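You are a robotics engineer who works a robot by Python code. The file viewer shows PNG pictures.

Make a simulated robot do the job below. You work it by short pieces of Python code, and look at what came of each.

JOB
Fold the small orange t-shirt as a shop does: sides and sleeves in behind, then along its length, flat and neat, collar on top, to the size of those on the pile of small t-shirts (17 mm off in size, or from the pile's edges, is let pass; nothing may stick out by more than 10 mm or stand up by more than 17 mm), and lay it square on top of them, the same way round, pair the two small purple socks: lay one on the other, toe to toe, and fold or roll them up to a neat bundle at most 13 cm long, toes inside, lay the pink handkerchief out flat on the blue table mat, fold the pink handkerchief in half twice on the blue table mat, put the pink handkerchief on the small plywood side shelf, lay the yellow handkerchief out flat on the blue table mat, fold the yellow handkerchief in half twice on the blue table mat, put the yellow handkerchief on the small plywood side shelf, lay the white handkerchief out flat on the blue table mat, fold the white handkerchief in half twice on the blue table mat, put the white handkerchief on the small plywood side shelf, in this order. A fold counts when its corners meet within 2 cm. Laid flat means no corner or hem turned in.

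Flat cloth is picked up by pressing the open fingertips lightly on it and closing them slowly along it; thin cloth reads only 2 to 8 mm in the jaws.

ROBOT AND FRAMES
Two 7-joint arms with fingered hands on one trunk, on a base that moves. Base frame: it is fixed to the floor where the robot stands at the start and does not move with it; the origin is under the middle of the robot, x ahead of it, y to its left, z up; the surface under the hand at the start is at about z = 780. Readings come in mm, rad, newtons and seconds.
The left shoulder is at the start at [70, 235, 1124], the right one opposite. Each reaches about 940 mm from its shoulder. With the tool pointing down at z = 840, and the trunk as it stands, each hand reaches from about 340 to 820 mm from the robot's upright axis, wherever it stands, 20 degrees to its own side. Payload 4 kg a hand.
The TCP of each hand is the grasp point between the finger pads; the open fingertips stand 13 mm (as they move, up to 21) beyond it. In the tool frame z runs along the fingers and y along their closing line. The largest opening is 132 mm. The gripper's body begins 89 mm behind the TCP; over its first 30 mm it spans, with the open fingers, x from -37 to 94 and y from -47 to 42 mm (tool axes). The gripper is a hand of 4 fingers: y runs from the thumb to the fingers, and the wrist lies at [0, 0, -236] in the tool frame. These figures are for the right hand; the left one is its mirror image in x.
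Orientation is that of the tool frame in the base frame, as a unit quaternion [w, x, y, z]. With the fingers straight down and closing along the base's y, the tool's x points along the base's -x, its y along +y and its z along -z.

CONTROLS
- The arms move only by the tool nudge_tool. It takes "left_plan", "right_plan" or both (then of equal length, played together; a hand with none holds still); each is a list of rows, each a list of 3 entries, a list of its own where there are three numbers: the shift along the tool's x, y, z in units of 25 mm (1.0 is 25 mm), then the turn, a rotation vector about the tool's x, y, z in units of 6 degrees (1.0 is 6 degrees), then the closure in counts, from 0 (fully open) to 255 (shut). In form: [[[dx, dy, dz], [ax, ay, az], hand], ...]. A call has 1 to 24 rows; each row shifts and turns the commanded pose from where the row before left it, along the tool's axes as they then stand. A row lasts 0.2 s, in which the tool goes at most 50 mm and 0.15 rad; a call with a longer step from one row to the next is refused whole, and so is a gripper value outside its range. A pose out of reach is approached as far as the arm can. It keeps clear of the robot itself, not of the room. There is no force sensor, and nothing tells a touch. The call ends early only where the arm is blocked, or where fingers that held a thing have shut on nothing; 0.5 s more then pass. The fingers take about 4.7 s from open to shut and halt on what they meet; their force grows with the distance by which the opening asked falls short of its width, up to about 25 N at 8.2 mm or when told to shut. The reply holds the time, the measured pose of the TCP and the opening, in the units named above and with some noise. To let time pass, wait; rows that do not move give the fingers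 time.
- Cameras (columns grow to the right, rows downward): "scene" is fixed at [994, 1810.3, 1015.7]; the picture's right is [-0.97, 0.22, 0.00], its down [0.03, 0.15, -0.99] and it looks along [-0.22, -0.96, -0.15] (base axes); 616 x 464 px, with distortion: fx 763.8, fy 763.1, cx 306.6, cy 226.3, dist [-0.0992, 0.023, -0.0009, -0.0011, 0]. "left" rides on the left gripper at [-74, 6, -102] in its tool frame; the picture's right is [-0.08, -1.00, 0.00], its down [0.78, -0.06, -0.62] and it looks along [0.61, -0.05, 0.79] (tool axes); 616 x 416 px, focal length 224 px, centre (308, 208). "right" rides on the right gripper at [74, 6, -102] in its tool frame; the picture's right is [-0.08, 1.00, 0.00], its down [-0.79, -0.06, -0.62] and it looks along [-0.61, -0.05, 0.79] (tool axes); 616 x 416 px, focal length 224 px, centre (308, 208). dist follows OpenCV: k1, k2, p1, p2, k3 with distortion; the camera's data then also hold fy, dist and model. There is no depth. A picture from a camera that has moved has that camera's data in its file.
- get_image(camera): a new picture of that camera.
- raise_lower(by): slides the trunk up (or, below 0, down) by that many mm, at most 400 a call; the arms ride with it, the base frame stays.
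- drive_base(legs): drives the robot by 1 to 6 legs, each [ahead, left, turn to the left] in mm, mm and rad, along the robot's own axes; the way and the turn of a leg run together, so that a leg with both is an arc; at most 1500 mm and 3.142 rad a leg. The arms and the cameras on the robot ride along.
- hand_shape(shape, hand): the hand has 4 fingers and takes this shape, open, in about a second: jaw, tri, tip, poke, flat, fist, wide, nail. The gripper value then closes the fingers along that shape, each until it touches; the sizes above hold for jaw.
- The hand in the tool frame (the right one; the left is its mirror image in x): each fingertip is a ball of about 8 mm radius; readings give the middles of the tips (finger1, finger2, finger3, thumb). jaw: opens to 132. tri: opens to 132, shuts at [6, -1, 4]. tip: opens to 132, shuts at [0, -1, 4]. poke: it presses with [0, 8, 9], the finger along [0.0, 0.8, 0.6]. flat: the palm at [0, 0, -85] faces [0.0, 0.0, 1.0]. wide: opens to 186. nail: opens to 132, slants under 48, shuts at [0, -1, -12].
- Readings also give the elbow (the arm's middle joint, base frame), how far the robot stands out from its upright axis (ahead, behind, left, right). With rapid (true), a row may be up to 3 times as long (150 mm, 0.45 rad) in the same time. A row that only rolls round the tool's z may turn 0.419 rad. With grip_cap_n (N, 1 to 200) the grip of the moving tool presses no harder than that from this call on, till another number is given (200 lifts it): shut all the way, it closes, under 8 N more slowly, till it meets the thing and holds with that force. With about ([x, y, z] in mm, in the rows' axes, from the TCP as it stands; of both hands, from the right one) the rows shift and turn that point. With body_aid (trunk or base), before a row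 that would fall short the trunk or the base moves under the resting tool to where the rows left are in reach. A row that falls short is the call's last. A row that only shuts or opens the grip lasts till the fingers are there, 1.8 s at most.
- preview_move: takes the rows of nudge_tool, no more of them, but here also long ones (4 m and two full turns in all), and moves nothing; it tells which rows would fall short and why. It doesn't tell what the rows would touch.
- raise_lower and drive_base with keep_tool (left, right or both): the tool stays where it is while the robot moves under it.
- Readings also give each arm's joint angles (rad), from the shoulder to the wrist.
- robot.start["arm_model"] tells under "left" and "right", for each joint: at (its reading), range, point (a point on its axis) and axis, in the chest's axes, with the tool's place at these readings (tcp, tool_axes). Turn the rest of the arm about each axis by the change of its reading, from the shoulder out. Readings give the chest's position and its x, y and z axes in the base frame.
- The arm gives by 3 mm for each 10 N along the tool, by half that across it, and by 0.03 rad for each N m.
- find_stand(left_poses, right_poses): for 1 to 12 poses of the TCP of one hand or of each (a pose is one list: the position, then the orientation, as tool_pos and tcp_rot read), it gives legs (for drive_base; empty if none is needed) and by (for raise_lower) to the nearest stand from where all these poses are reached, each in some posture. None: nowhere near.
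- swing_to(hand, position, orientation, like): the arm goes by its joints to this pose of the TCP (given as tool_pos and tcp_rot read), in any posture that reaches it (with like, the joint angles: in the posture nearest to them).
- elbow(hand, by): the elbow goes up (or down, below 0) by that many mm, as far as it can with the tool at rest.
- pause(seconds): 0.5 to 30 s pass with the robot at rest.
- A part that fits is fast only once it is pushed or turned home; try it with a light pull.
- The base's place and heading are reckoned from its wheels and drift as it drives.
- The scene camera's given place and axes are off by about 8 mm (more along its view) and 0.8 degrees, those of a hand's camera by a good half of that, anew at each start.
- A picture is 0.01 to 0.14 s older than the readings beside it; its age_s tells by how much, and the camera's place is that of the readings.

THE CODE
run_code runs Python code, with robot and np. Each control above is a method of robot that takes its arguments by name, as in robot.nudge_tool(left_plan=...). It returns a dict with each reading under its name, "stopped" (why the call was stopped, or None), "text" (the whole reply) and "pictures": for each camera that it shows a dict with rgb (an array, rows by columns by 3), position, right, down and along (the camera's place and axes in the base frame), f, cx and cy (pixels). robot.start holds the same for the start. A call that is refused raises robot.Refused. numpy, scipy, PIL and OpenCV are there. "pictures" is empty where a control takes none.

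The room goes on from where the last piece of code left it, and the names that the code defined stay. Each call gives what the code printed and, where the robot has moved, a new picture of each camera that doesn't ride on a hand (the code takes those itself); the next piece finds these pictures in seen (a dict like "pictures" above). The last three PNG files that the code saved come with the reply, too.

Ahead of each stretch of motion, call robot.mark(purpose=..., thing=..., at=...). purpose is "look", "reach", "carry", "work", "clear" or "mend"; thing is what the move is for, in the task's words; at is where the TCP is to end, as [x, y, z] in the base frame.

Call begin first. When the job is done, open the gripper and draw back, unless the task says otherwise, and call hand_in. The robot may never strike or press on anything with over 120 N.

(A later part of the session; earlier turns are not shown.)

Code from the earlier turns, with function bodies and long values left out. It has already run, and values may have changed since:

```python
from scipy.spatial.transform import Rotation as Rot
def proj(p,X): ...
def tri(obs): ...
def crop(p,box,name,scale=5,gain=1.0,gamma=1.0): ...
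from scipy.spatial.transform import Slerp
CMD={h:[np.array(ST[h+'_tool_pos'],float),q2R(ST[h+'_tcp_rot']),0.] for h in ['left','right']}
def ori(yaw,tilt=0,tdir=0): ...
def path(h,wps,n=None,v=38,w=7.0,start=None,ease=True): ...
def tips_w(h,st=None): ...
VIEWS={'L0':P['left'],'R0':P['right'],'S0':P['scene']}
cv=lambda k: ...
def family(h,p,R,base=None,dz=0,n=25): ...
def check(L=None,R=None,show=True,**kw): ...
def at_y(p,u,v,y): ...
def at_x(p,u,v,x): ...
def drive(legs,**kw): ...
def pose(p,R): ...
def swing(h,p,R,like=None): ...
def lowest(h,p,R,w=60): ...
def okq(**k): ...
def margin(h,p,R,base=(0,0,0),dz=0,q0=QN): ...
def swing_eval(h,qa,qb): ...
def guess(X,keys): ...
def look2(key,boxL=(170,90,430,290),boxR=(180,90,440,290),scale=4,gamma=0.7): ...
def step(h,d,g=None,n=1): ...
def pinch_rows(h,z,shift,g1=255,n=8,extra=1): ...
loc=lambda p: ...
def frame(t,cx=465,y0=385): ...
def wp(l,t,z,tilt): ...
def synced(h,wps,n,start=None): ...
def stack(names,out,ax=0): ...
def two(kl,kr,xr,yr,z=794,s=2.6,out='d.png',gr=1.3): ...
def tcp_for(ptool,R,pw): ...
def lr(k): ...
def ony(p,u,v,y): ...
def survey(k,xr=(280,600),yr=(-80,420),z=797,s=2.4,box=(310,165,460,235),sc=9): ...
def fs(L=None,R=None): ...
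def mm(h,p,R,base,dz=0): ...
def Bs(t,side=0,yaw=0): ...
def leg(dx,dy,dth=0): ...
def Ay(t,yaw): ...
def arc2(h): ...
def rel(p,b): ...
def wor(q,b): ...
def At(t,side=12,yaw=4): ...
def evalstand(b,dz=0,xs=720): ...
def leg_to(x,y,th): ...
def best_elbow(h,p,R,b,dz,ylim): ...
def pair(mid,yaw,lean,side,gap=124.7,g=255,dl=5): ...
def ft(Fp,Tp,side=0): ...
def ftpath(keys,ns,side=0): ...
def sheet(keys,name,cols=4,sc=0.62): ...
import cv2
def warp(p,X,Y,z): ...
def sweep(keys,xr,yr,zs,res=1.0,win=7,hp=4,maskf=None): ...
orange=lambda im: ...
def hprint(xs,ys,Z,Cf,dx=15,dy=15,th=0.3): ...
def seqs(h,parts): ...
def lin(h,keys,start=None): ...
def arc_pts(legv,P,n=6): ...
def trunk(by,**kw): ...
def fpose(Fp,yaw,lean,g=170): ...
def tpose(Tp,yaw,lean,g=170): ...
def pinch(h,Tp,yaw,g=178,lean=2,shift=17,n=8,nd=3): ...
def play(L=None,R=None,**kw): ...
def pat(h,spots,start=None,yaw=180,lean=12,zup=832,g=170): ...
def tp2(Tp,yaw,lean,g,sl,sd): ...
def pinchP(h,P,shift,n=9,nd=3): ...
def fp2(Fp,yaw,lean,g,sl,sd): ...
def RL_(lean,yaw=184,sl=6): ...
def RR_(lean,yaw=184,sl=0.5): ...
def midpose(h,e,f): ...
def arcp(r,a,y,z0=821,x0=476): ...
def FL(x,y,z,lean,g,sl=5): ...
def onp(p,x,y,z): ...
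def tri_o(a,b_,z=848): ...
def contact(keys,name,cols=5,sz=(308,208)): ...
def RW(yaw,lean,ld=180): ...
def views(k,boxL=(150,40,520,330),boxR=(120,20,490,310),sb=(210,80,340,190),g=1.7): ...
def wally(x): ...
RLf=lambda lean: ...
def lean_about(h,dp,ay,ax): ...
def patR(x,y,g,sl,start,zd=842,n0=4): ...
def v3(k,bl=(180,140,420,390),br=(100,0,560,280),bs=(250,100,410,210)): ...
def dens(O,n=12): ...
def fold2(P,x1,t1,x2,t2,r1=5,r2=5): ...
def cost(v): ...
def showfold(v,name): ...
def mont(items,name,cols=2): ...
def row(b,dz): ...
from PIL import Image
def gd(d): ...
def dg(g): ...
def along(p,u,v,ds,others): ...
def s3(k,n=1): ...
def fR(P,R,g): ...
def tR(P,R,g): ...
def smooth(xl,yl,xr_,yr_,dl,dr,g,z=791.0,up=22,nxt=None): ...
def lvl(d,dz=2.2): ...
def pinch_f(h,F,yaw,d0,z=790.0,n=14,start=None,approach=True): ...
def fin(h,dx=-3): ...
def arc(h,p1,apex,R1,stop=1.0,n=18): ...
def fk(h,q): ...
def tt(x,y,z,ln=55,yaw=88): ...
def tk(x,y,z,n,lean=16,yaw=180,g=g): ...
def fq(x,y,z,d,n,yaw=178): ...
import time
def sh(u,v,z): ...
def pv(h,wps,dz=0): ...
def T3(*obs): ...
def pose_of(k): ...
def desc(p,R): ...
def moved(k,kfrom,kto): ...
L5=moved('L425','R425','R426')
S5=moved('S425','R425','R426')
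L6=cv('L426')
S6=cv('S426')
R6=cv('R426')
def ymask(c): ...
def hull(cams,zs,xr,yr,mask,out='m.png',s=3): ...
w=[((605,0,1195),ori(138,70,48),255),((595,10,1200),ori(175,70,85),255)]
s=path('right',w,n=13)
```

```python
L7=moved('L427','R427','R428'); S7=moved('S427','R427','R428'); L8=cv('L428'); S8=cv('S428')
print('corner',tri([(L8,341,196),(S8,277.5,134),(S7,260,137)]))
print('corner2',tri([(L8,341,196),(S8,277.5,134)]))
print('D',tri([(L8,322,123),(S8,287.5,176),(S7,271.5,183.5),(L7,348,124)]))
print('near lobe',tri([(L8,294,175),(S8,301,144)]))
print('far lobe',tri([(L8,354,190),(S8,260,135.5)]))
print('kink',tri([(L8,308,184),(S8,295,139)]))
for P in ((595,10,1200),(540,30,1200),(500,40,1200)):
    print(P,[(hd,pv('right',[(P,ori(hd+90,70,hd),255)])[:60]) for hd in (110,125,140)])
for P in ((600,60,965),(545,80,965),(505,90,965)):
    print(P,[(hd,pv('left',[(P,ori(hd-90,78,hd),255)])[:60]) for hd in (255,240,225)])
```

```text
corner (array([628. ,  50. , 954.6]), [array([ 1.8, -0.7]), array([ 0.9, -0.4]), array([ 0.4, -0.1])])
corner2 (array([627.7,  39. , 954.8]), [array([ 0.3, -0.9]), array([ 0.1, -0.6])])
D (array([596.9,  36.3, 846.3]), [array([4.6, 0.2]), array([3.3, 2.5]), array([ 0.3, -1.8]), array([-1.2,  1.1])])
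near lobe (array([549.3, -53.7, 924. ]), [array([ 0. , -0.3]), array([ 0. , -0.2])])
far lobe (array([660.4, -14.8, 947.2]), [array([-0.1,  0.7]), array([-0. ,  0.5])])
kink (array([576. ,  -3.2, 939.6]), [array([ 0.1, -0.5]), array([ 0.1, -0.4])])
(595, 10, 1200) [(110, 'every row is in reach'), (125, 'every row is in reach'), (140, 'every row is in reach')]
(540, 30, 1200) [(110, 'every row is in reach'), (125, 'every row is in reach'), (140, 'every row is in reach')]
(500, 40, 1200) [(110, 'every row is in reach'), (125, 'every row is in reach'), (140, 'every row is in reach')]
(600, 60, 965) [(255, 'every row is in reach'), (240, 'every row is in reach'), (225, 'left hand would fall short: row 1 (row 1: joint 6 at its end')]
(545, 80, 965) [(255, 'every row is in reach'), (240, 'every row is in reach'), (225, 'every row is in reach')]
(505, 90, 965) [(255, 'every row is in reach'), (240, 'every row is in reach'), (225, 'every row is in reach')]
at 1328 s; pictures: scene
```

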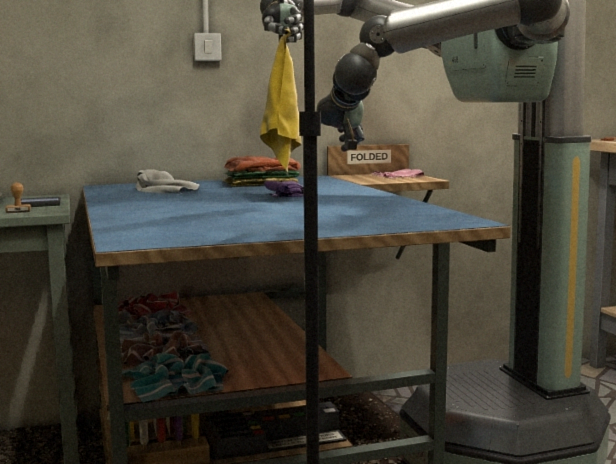

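```python
sR=path('right',[((565,10,1200),ori(225,70,135),255)],n=12)
sL=path('left',[((580,165,972),ori(166,78,256),gd(64))],n=12)
robot.mark(purpose='reach',thing='yellow handkerchief',at=[556,45,970])
play(L=sL,R=sR)
time.sleep(1.5)
s3('429',1); lr('429')
crop(VIEWS['L429'],(230,60,400,260),'c1.png',scale=6,gain=1.3)
crop(VIEWS['S429'],(230,25,330,185),'c2.png',scale=7,gain=1.4)
```

```text
left pos [580.4 165.5 971.4] err [ 0.4  0.5 -0.6] rot err deg [ 0.1  0.2 -0.3] w 46.2 g 166.13636363636363 
   q [1.44, 0.759, -1.752, 1.208, -0.588, 1.295, -0.866] elbow [318.0, 489.9, 1169.0] 
   tips [[-23.0, 31.0, 4.6], [0.3, 31.1, 5.0], [23.5, 31.0, 4.8], [0.4, -31.5, 3.1]]
right pos [ 564.9   10.5 1200.1] err [-0.1  0.5  0.1] rot err deg [-0.1 -0.   0.4] w 0.0 g 255 
   q [1.868, 0.452, -1.948, 1.058, 0.164, 1.745, 0.009] elbow [390.0, -321.0, 1293.9] 
   tips [[22.8, 1.9, 3.3], [-0.1, 11.5, 7.6], [-23.1, 0.7, 2.9], [-0.3, -1.8, 1.6]]
t 1330.3 base [-7.8, 25.6, 0.033] chest [11.0, 28.2, 1210.9] stopped None
at 1331 s; pictures: scene, lr.png, c1.png, c2.png
```

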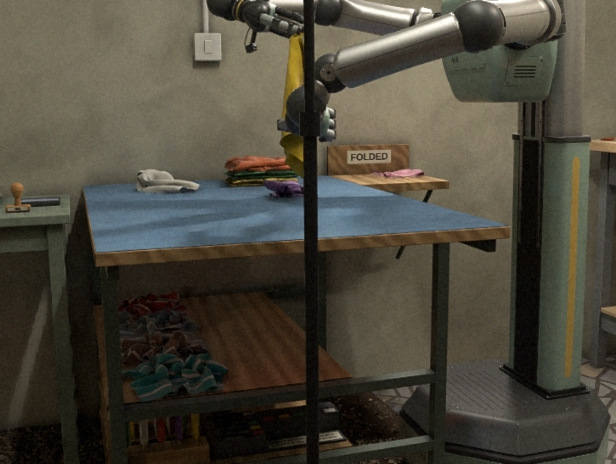

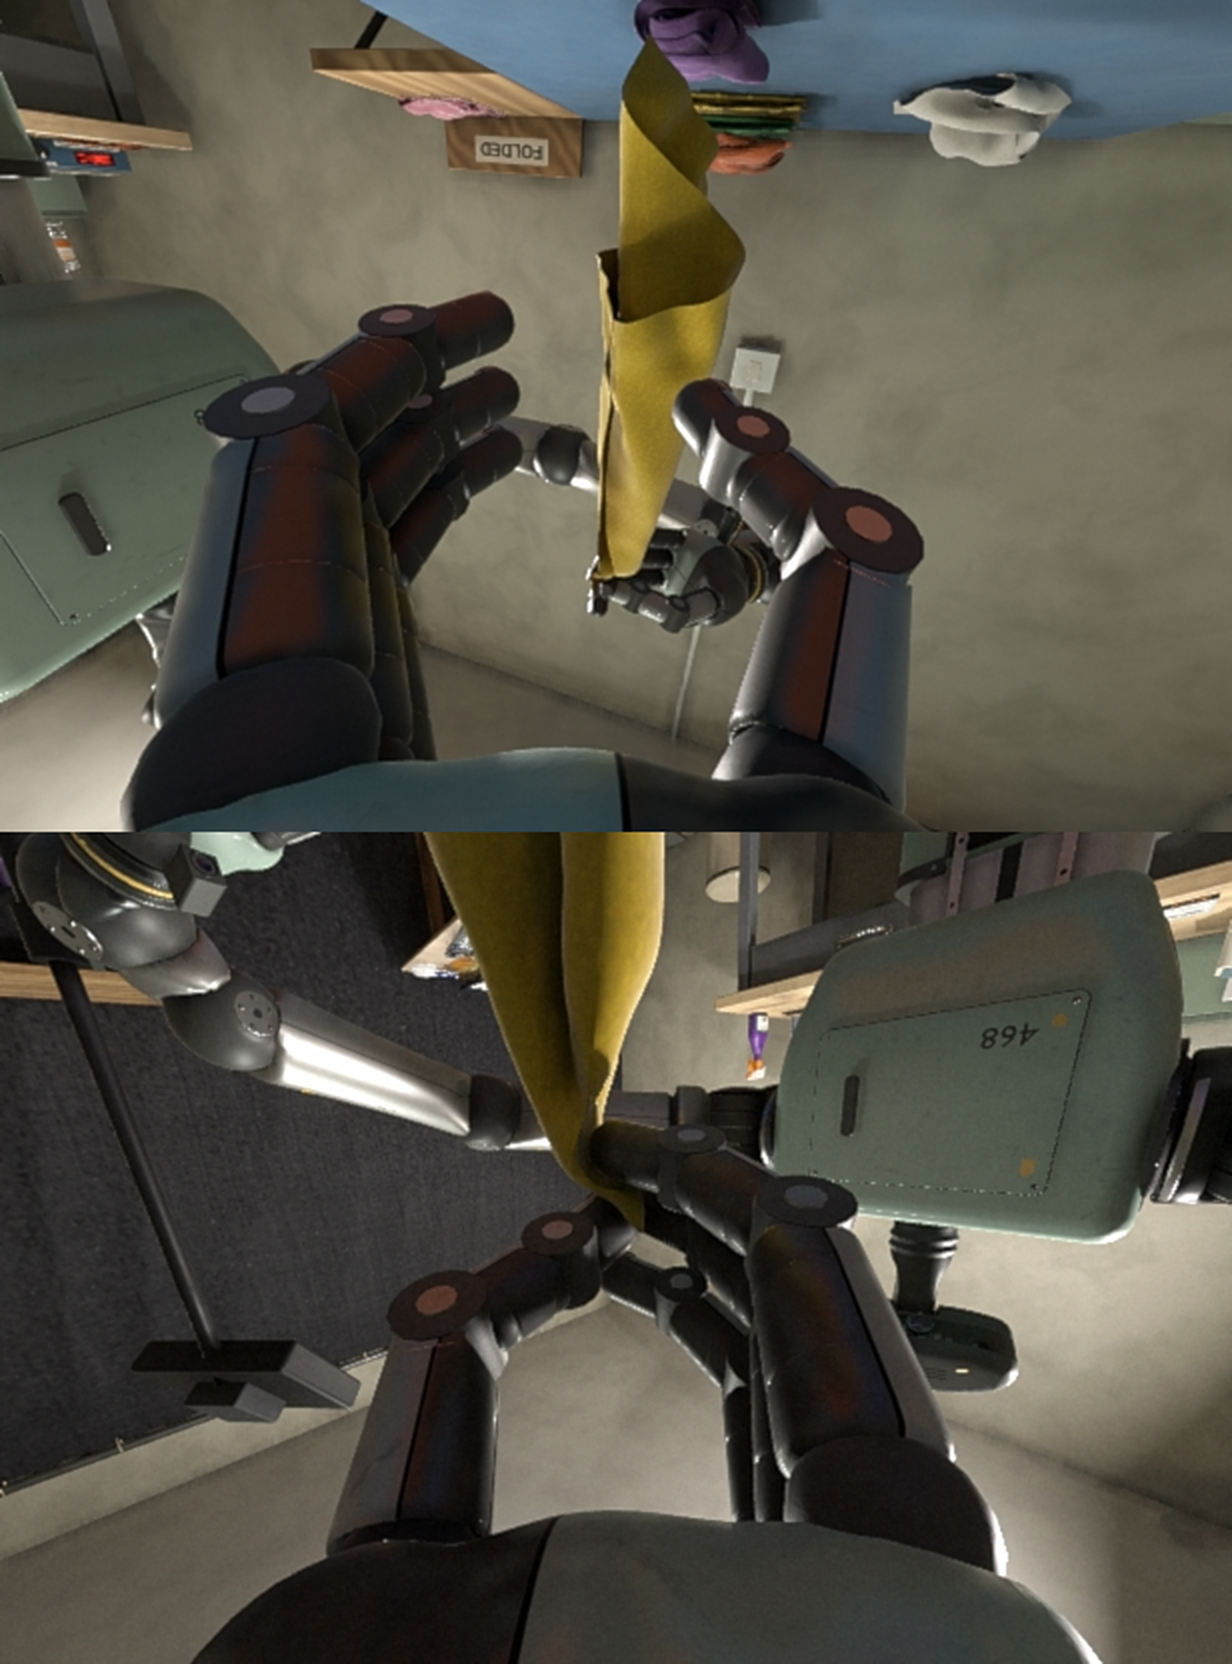

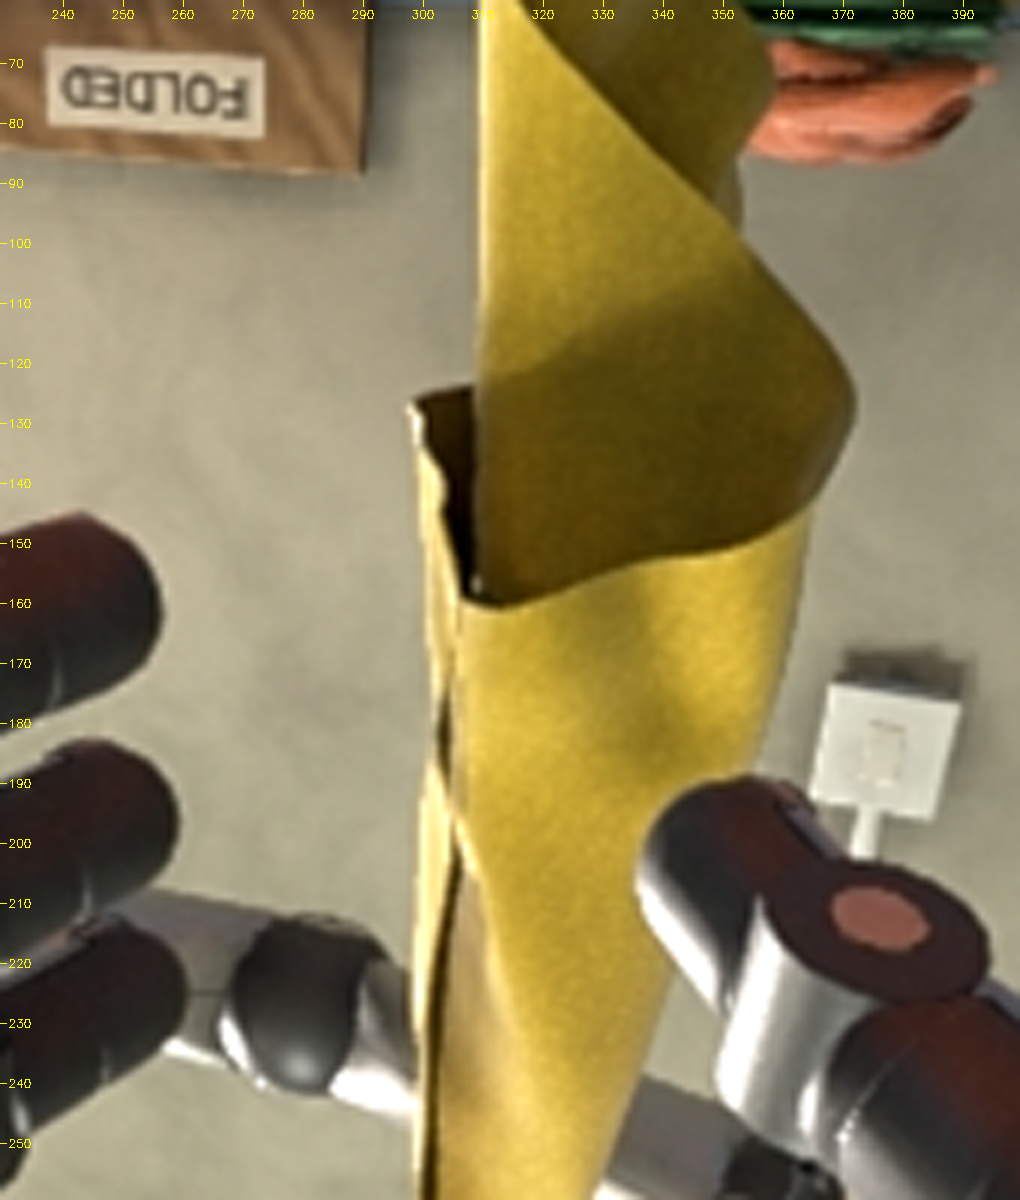

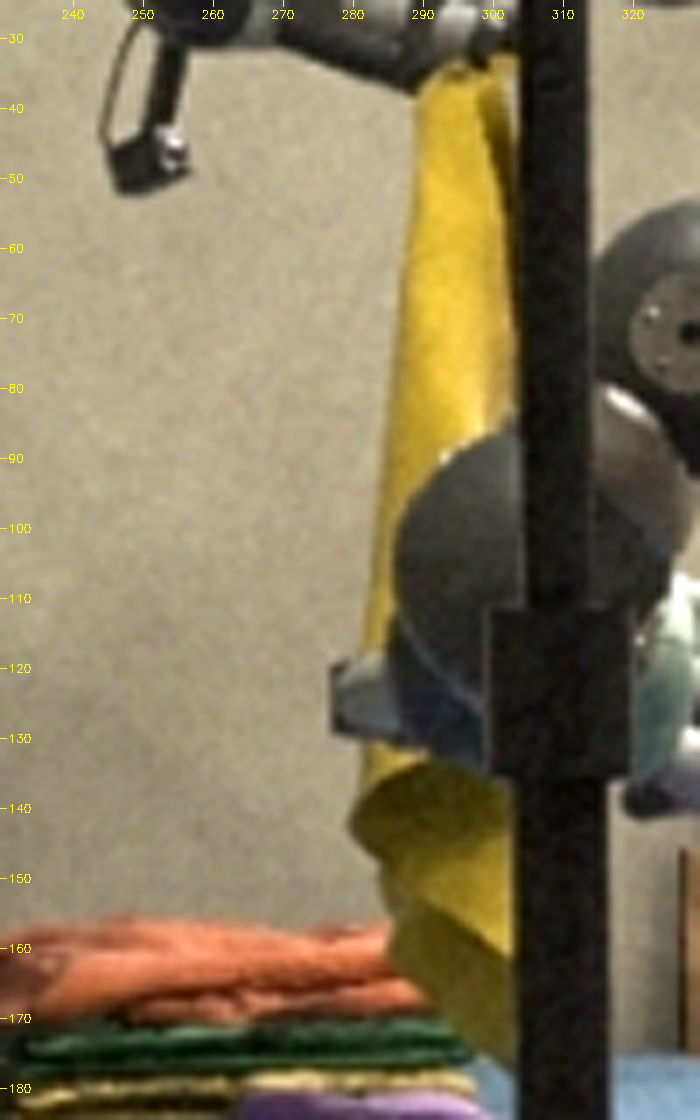

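```python
L8=moved('L428','R428','R429'); S8=moved('S428','R428','R429'); L9=cv('L429'); S7=moved('S427','R427','R429')
print('corner',tri([(L8,341,196),(S8,277.5,134),(L9,306,158)]))
print('corner',tri([(L8,341,196),(L9,306,158)]))
print('edge up',tri([(L8,336,226),(L9,305,198)]))
print('kink',tri([(L8,308,184),(L9,302,140)]))
print('near lobe',tri([(L8,294,175),(L9,298,127)]))
print('inner hem',tri([(S8,267,130),(L9,333,153.5)]),tri([(S8,275,128),(L9,314,161)]))
print(tips_w('left'))
```

```text
corner (array([558.3,  59.8, 959.9]), [array([1.6, 2. ]), array([ 0.2, -2.3]), array([ 0.2, -9. ])])
corner (array([558.3,  58.4, 962.9]), [array([0.6, 3.9]), array([ 0.3, -6.2])])
edge up (array([ 559.6,   53.5, 1009.7]), [array([0.9, 2.9]), array([ 0.5, -4.3])])
kink (array([539.5,   7.1, 951. ]), [array([0.6, 5.8]), array([-0.1, -8.2])])
near lobe (array([527.7, -13.9, 938.6]), [array([0.5, 6.1]), array([-0.3, -8.3])])
inner hem (array([586.1,  64.8, 961.9]), [array([0.3, 0.8]), array([0.2, 2. ])]) (array([566.9,  59.9, 969.6]), [array([-0.2, -0.5]), array([-0.2, -1.2])])
[[550.4 173.5 948. ]
 [549.  168.4 970.7]
 [548.1 163.8 993.5]
 [610.2 154.7 971. ]]
at 1331 s; pictures: none, as the robot has not moved
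```

```python
p1,R1=pose_of('R428'); p2,R2=pose_of('R429'); D=R2*R1.inv(); print(np.degrees(D.as_rotvec()))
for nm,P in (('corner',(628,50,954.6)),('corner2',(627.7,39,954.8)),('kink',(576,-3,939.6)),('nearlobe',(549,-53,924)),('farlobe',(660,-15,947)),('D',(597,36,846))):
    Q=p2+D.apply(np.array(P)-p1); print(nm,Q.round(),proj(L9,Q))
s3('429b',4)
crop(VIEWS['L429b'],(285,115,335,215),'c1.png',scale=12,gain=1.3)
```

```text
[-0.   0.2 50.3]
corner [555.  62. 956.] [302.5 144.4]
corner2 [563.  54. 956.] [312.4 144.4]
kink [562. -12. 941.] [324.3 123.3]
nearlobe [583. -65. 925.] [346.7 110.1]
farlobe [625.  45. 948.] [377.7 141.8]
D [545.  29. 847.] [309.4  14.3]
at 1331 s; pictures: c1.png
```

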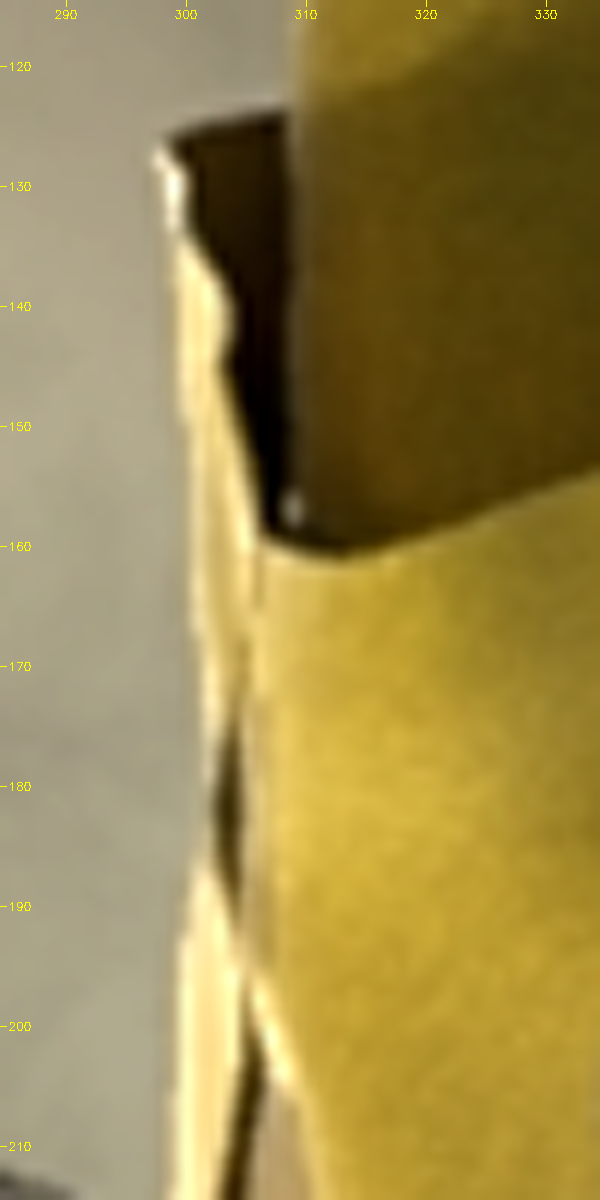

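```python
Rg=ori(164,78,254); gg=gd(48)
Tc=np.array([564.5,57.5,971.]); ap=np.array([np.cos(np.radians(254)),np.sin(np.radians(254)),0])
def tP(P,R,g):
    d=18+132*(1-g/255); return (np.array(P,float)-R.apply([0,-d/2-0.7,3.5]),R,g)
a=tP(Tc-ap*30,Rg,gg); b=tP(Tc+ap*20,Rg,gg)
s=path('left',[a],n=6)+lin('left',[b+(6,)],start=a)
play(L=s)
time.sleep(0.7)
s3('430',1); lr('430')
crop(VIEWS['L430'],(230,100,400,260),'c1.png',scale=6,gain=1.5)
```

```text
left pos [536.   48.1 970.6] err [-0.2 -0.3 -1.1] rot err deg [0.2 0.  0.1] w 30.4 g 197.04545454545453 
   q [1.312, 0.709, -1.569, 1.466, -0.546, 0.99, -0.738] elbow [323.2, 475.9, 1137.0] 
   tips [[-23.2, 22.6, 4.9], [0.5, 22.4, 5.2], [23.4, 22.7, 4.8], [-0.2, -23.9, 3.0]]
t 1333.5 base [-7.8, 25.6, 0.033] chest [10.8, 27.8, 1210.9] stopped None
at 1336 s; pictures: scene, lr.png, c1.png
```

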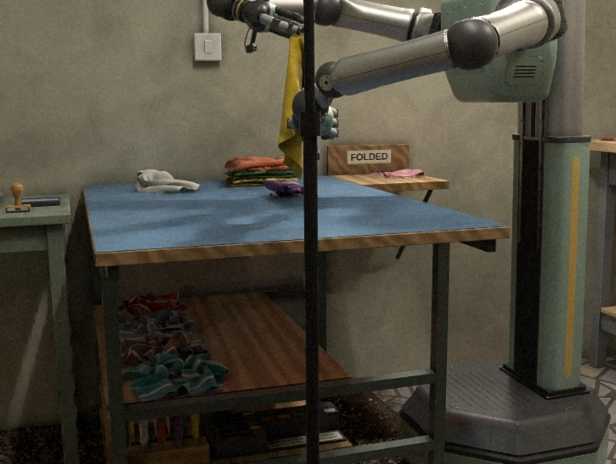

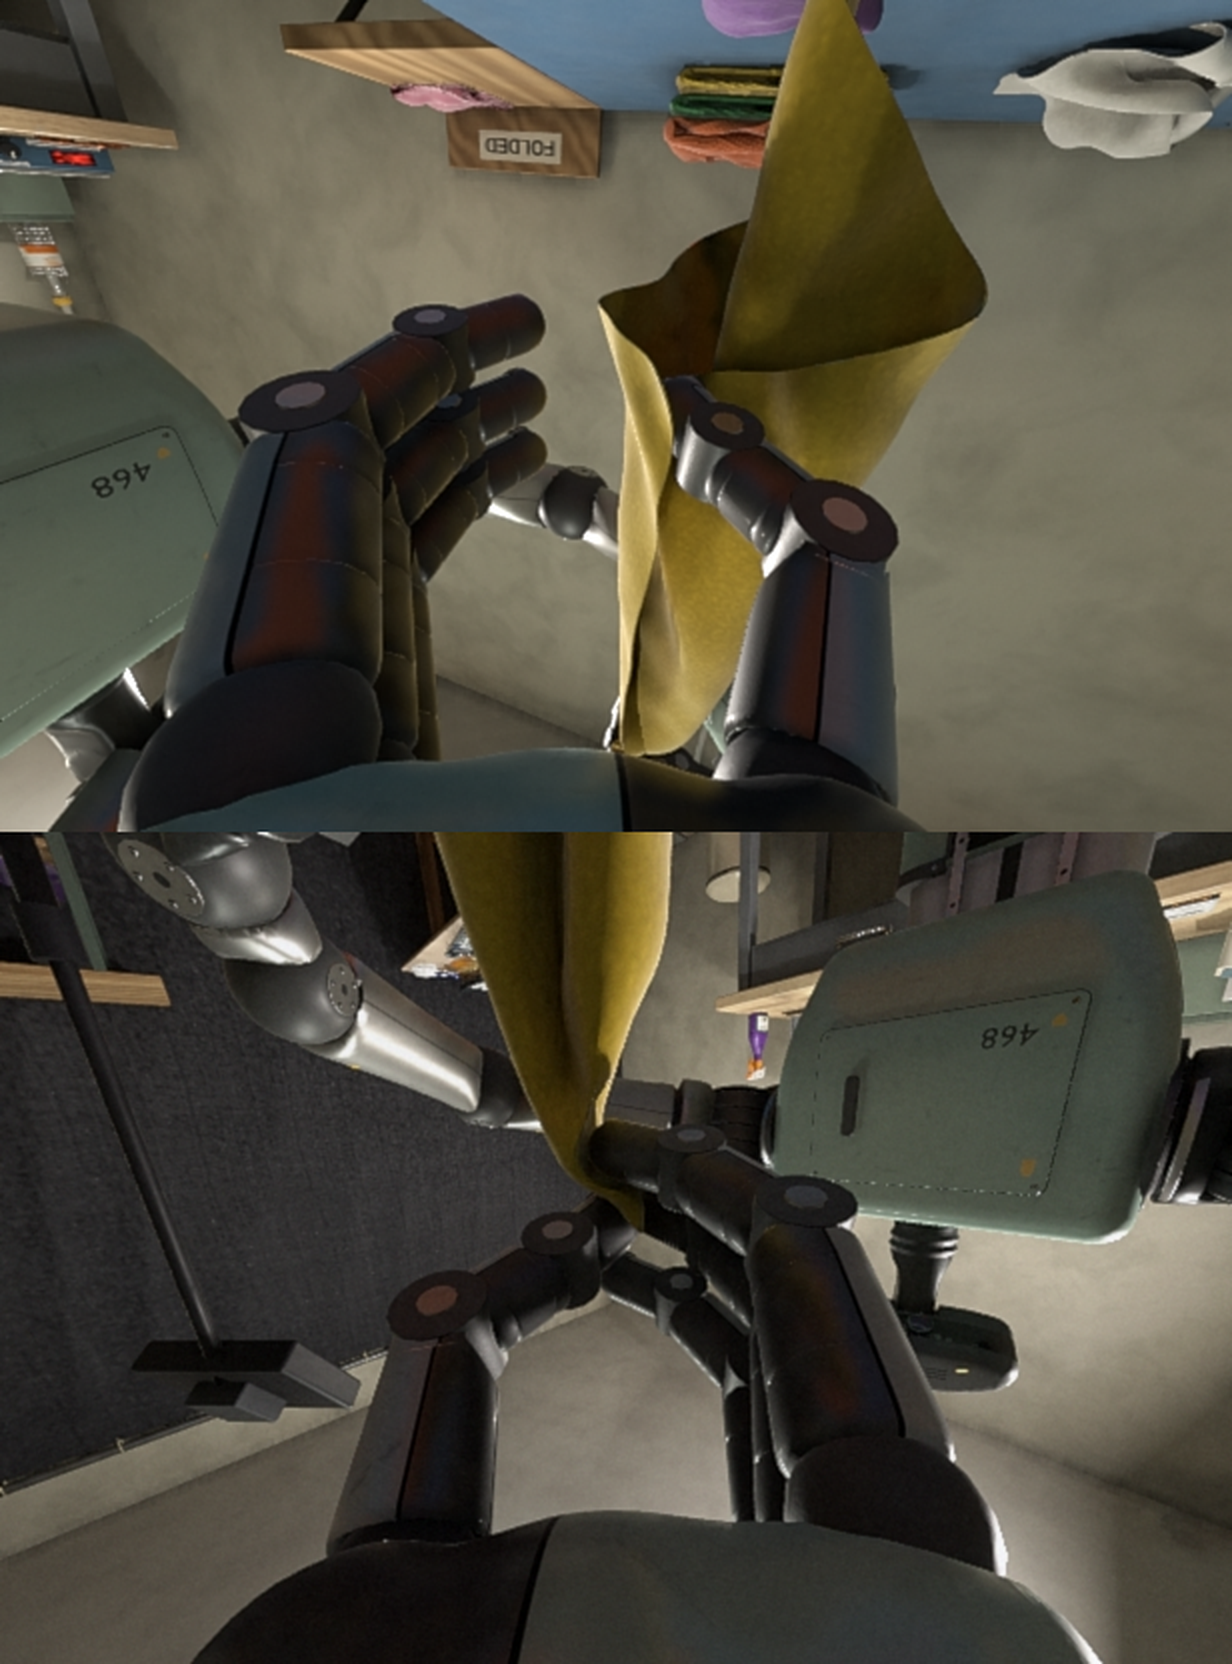

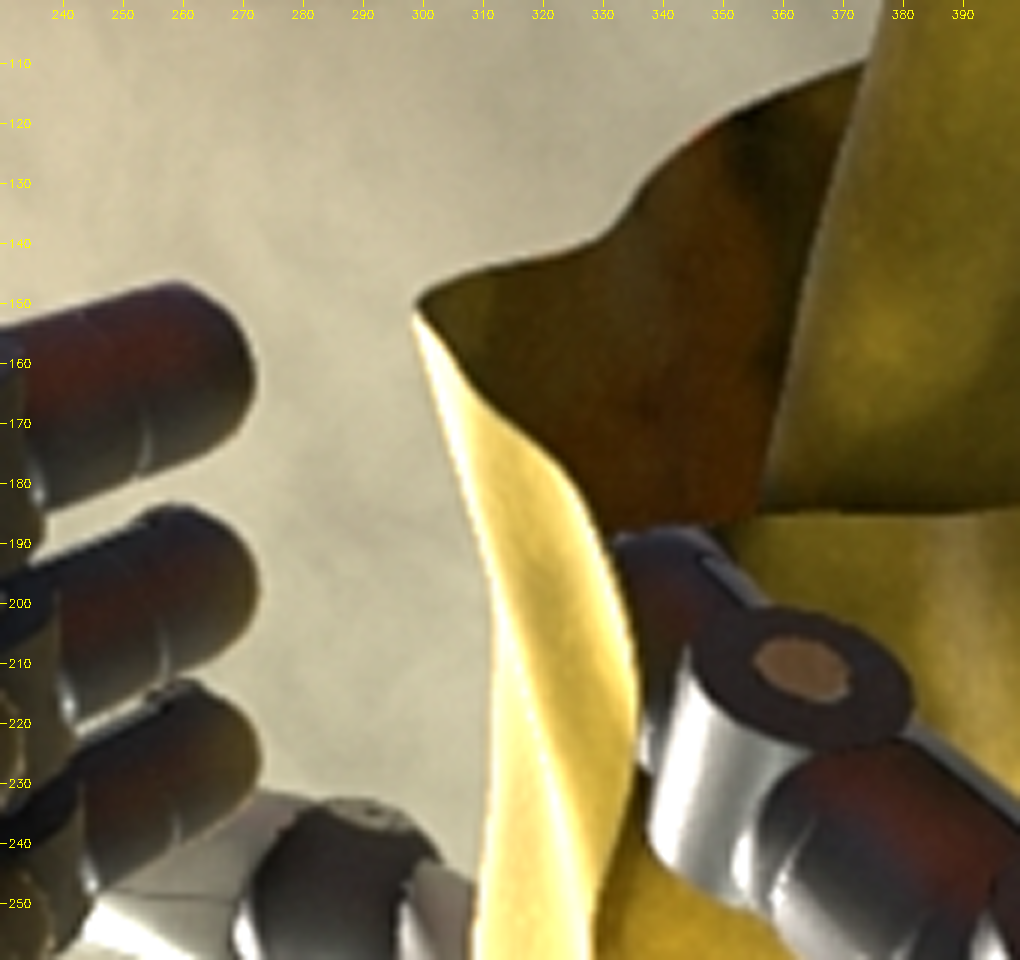

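```python
nr=np.array([-0.961,0.276,0])  # toward the fingers
T1=Tc+ap*26+nr*2+[0,0,1]
keys=[tP(T1,Rg,gg)+(2,),tP(T1+nr*4,Rg,gd(34))+(3,),tP(T1+nr*8,Rg,255)+(4,),tP(T1+nr*8,Rg,255)+(3,)]
play(L=lin('left',keys),grip_cap_n=10)
s3('431',1); lr('431')
crop(VIEWS['L431'],(230,100,400,260),'c1.png',scale=6,gain=1.5)
```

```text
left pos [539.5  41.1 971.7] err [ 0.2 -0.1 -1. ] rot err deg [0.2 0.  0.1] w 0.0 g 255.0 
   q [1.312, 0.691, -1.566, 1.454, -0.545, 0.983, -0.731] elbow [326.9, 471.0, 1136.9] 
   tips [[-22.8, -0.3, 5.2], [-0.7, 9.4, 6.0], [22.9, 2.6, 5.3], [0.2, -8.5, 4.6]]
t 1339.7 base [-7.8, 25.6, 0.033] chest [10.9, 27.8, 1210.9] stopped None
at 1341 s; pictures: scene, lr.png, c1.png
```

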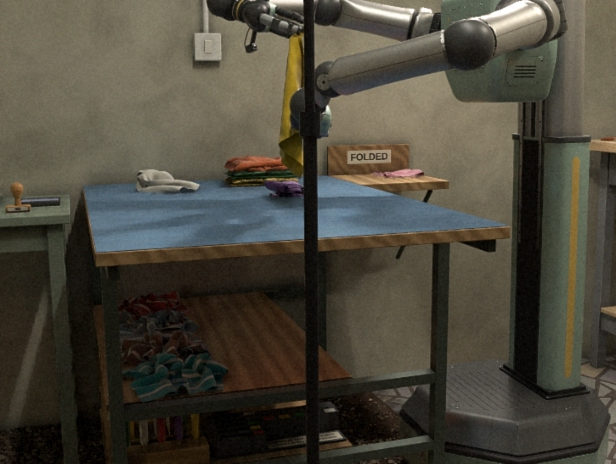

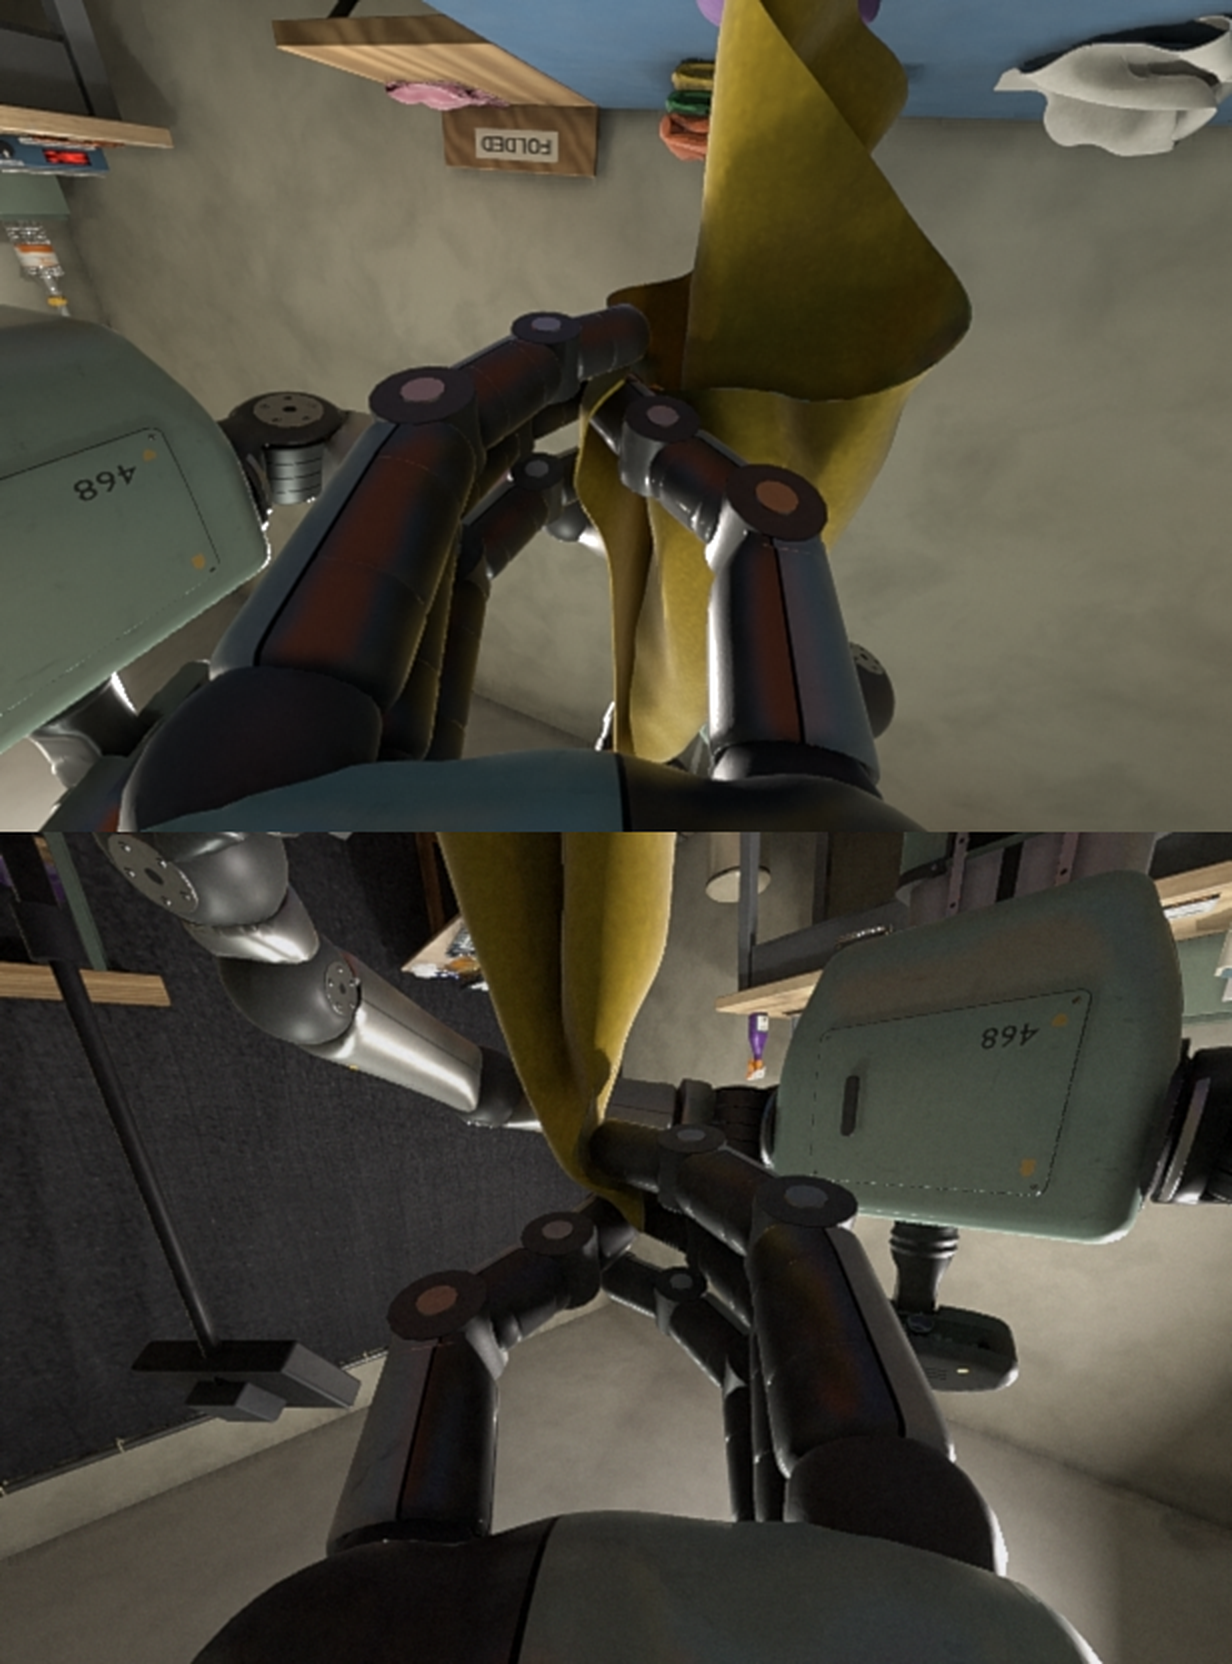

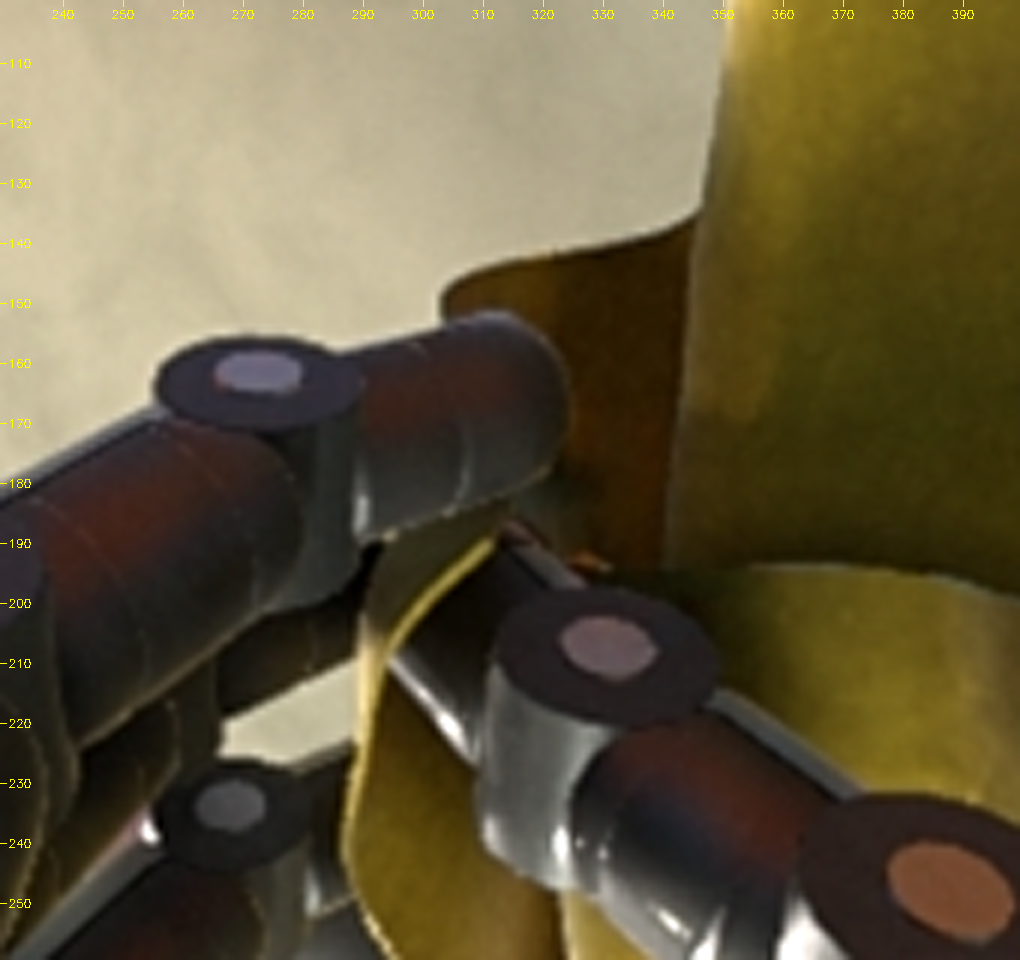

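```python
pL0,RL0,_=CMD['left']; pR0,RR0,_=CMD['right']
pR1=np.array([625,-14,1085.]); RR1=ori(205,45,105); RL1=ori(180,14,270)
v0=pL0-pR0; d0_=np.linalg.norm(v0); print(d0_)
n=18; sL=[]; sR=[]
u0=v0/d0_; u1=np.array([0,1.,0]); om=np.arccos(u0@u1)
slL=Slerp([0,1],Rot.concatenate([RL0,RL1])); slR=Slerp([0,1],Rot.concatenate([RR0,RR1]))
for i in range(1,n+1):
    t=i/n; f=t*t*(3-2*t)*0.6+0.4*t
    u=(np.sin((1-f)*om)*u0+np.sin(f*om)*u1)/np.sin(om); d=d0_+(222-d0_)*min(1,t*4)
    pr=pR0+(pR1-pR0)*f**1.5
    sR.append((pr,slR([f])[0],255)); sL.append((pr+u*d,slL([f])[0],255))
robot.mark(purpose='work',thing='yellow handkerchief',at=[625,208,1085])
play(L=sL,R=sR)
time.sleep(1)
s3('432',1); lr('432')
crop(VIEWS['S432'],(230,45,330,205),'c2.png',scale=6,gain=1.4)
```

```text
230.83850643200222
left pos [ 624.9  208.3 1083.8] err [-0.1  0.3 -1.2] rot err deg [-0.  -0.1 -0.3] w 0.0 g 255 
   q [2.183, 0.436, -2.103, 1.3, -1.269, 0.757, -0.73] elbow [327.0, 396.0, 1384.0] 
   tips [[-22.9, -4.5, 2.7], [0.5, 9.9, 6.9], [23.1, -2.1, 2.9], [-0.6, -4.3, 2.4]]
right pos [ 624.2  -14.3 1084.7] err [-0.8 -0.3 -0.3] rot err deg [ 0.1 -0.2  0. ] w 0.0 g 255 
   q [2.211, 0.452, -2.52, 1.396, 0.07, 1.084, -0.23] elbow [348.0, -332.1, 1380.0] 
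   tips [[22.8, 1.9, 3.3], [-0.1, 11.5, 7.6], [-23.1, 0.7, 2.9], [-0.3, -1.8, 1.6]]
t 1346.8 base [-7.8, 25.6, 0.033] chest [11.0, 27.5, 1209.9] stopped None
at 1350 s; pictures: scene, lr.png, c2.png
```

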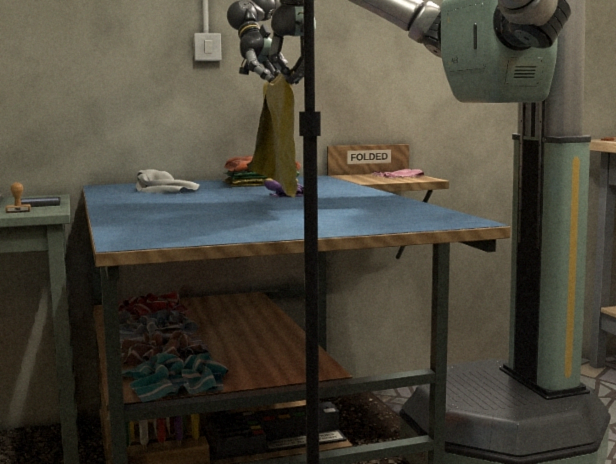

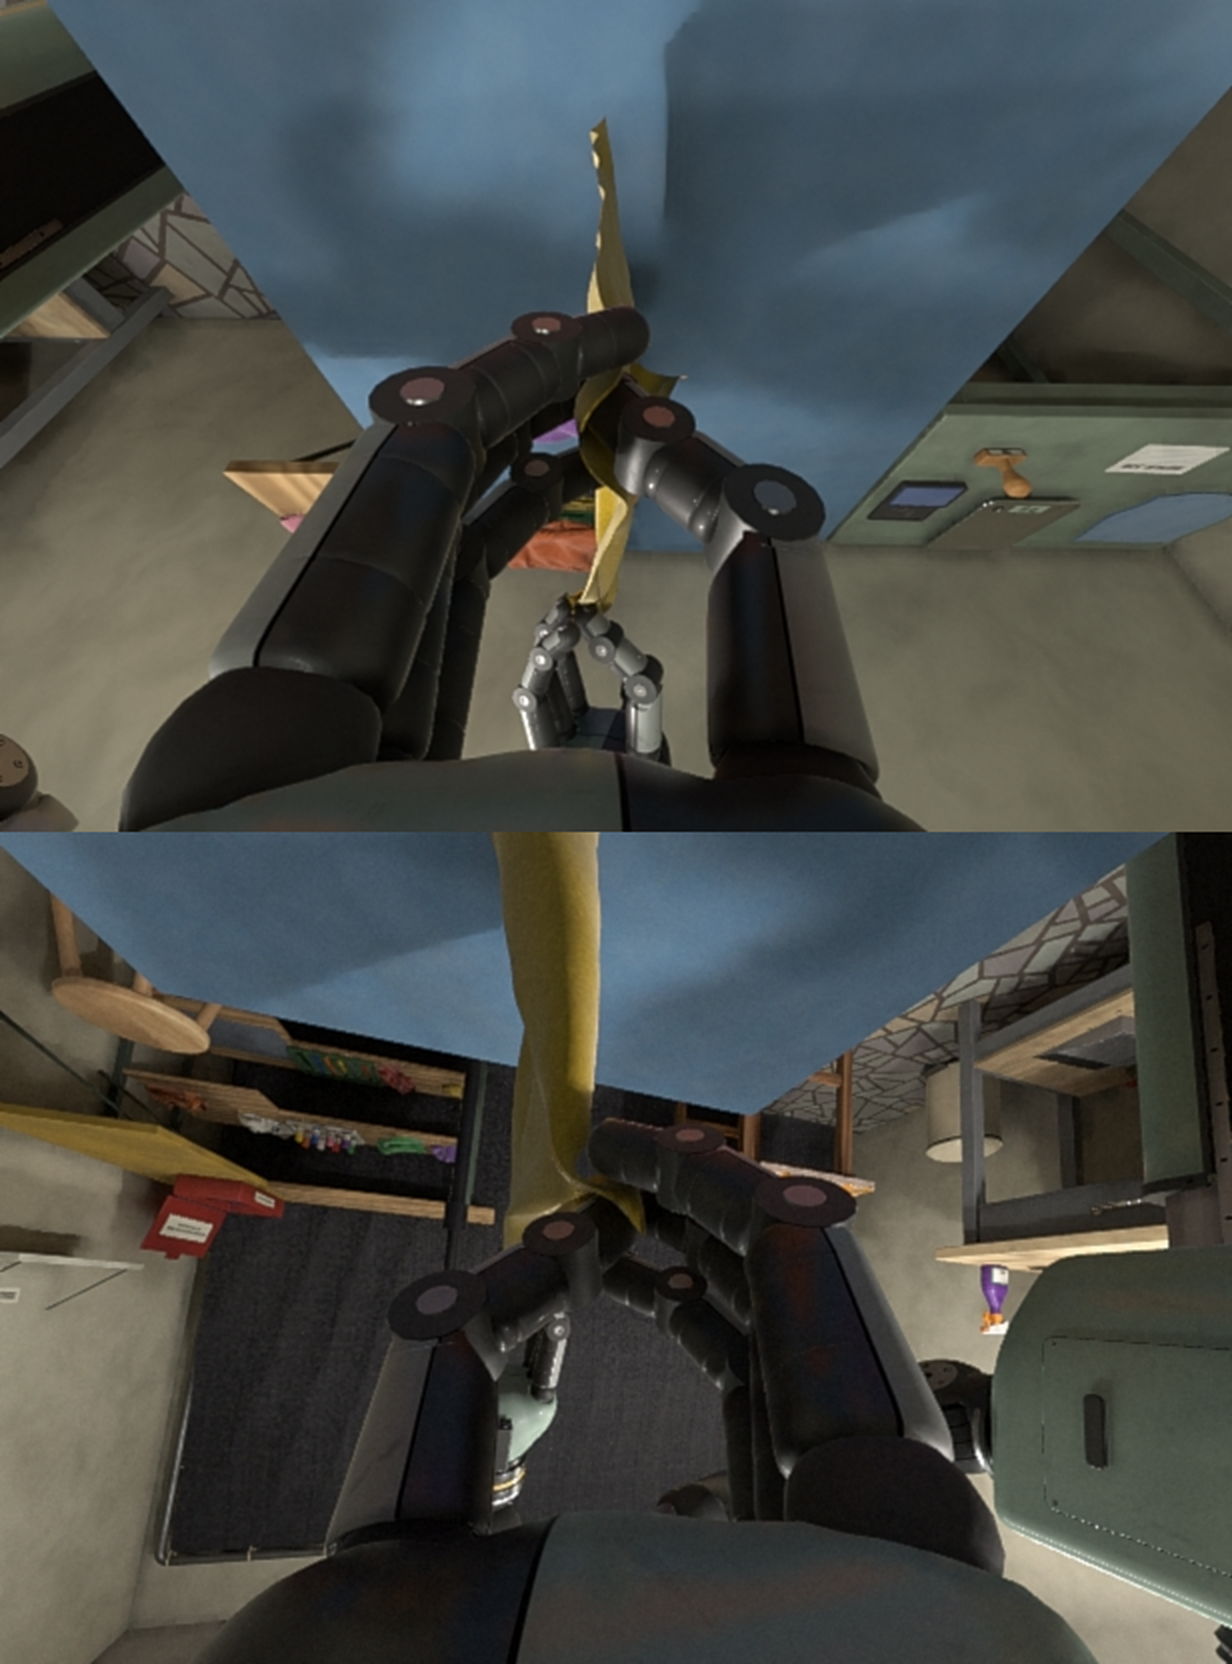

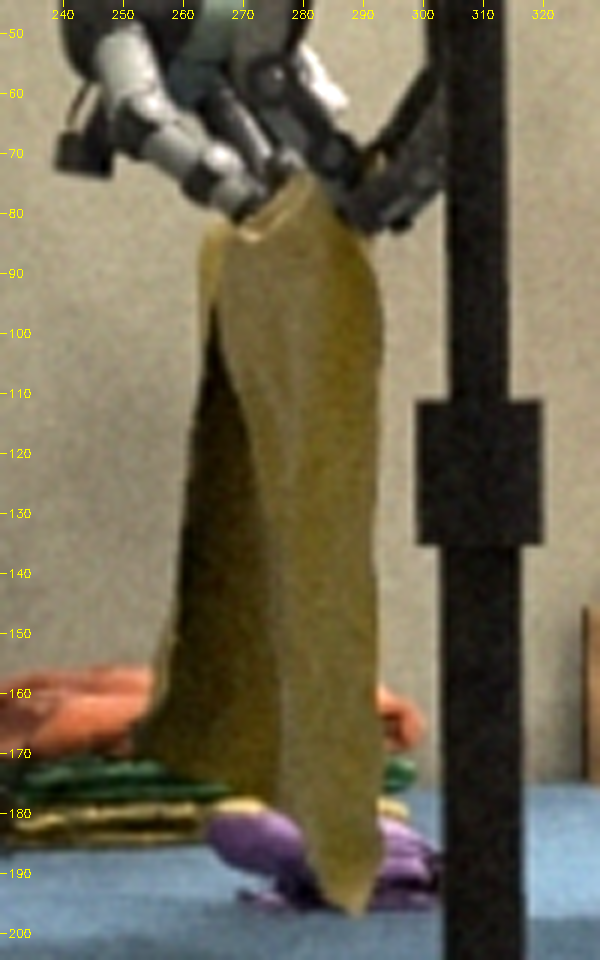

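```python
sR=path('right',[((632,-17,1052),ori(160,45,75),255)],n=8)
sL=path('left',[((632,208,1052),ori(180,14,270),255)],n=8)
robot.mark(purpose='carry',thing='yellow handkerchief',at=[385,208,800])
play(L=sL,R=sR)
time.sleep(1)
s3('433',1); lr('433')
crop(VIEWS['S433'],(230,45,330,215),'c2.png',scale=6,gain=1.4)
```

```text
left pos [ 632.5  207.8 1050.6] err [ 0.5 -0.2 -1.4] rot err deg [ 0.  -0.  -0.3] w 0.0 g 255 
   q [2.121, 0.44, -2.103, 1.299, -1.222, 0.71, -0.717] elbow [337.1, 398.2, 1366.0] 
   tips [[-22.9, -4.5, 2.7], [0.5, 9.9, 6.9], [23.0, -1.0, 3.2], [-0.6, -4.3, 2.4]]
right pos [ 631.9  -17.8 1051.9] err [-0.1 -0.8 -0.1] rot err deg [-0.1  0.2  0.1] w 0.0 g 255 
   q [2.079, 0.74, -2.115, 1.73, -0.482, 0.468, 0.086] elbow [326.9, -411.9, 1328.8] 
   tips [[22.8, 1.9, 3.3], [-0.1, 11.5, 7.6], [-23.1, 0.7, 2.9], [-0.1, -0.7, 1.3]]
t 1352.4 base [-7.8, 25.6, 0.033] chest [10.9, 27.3, 1210.2] stopped None
at 1352 s; pictures: scene, lr.png, c2.png
```

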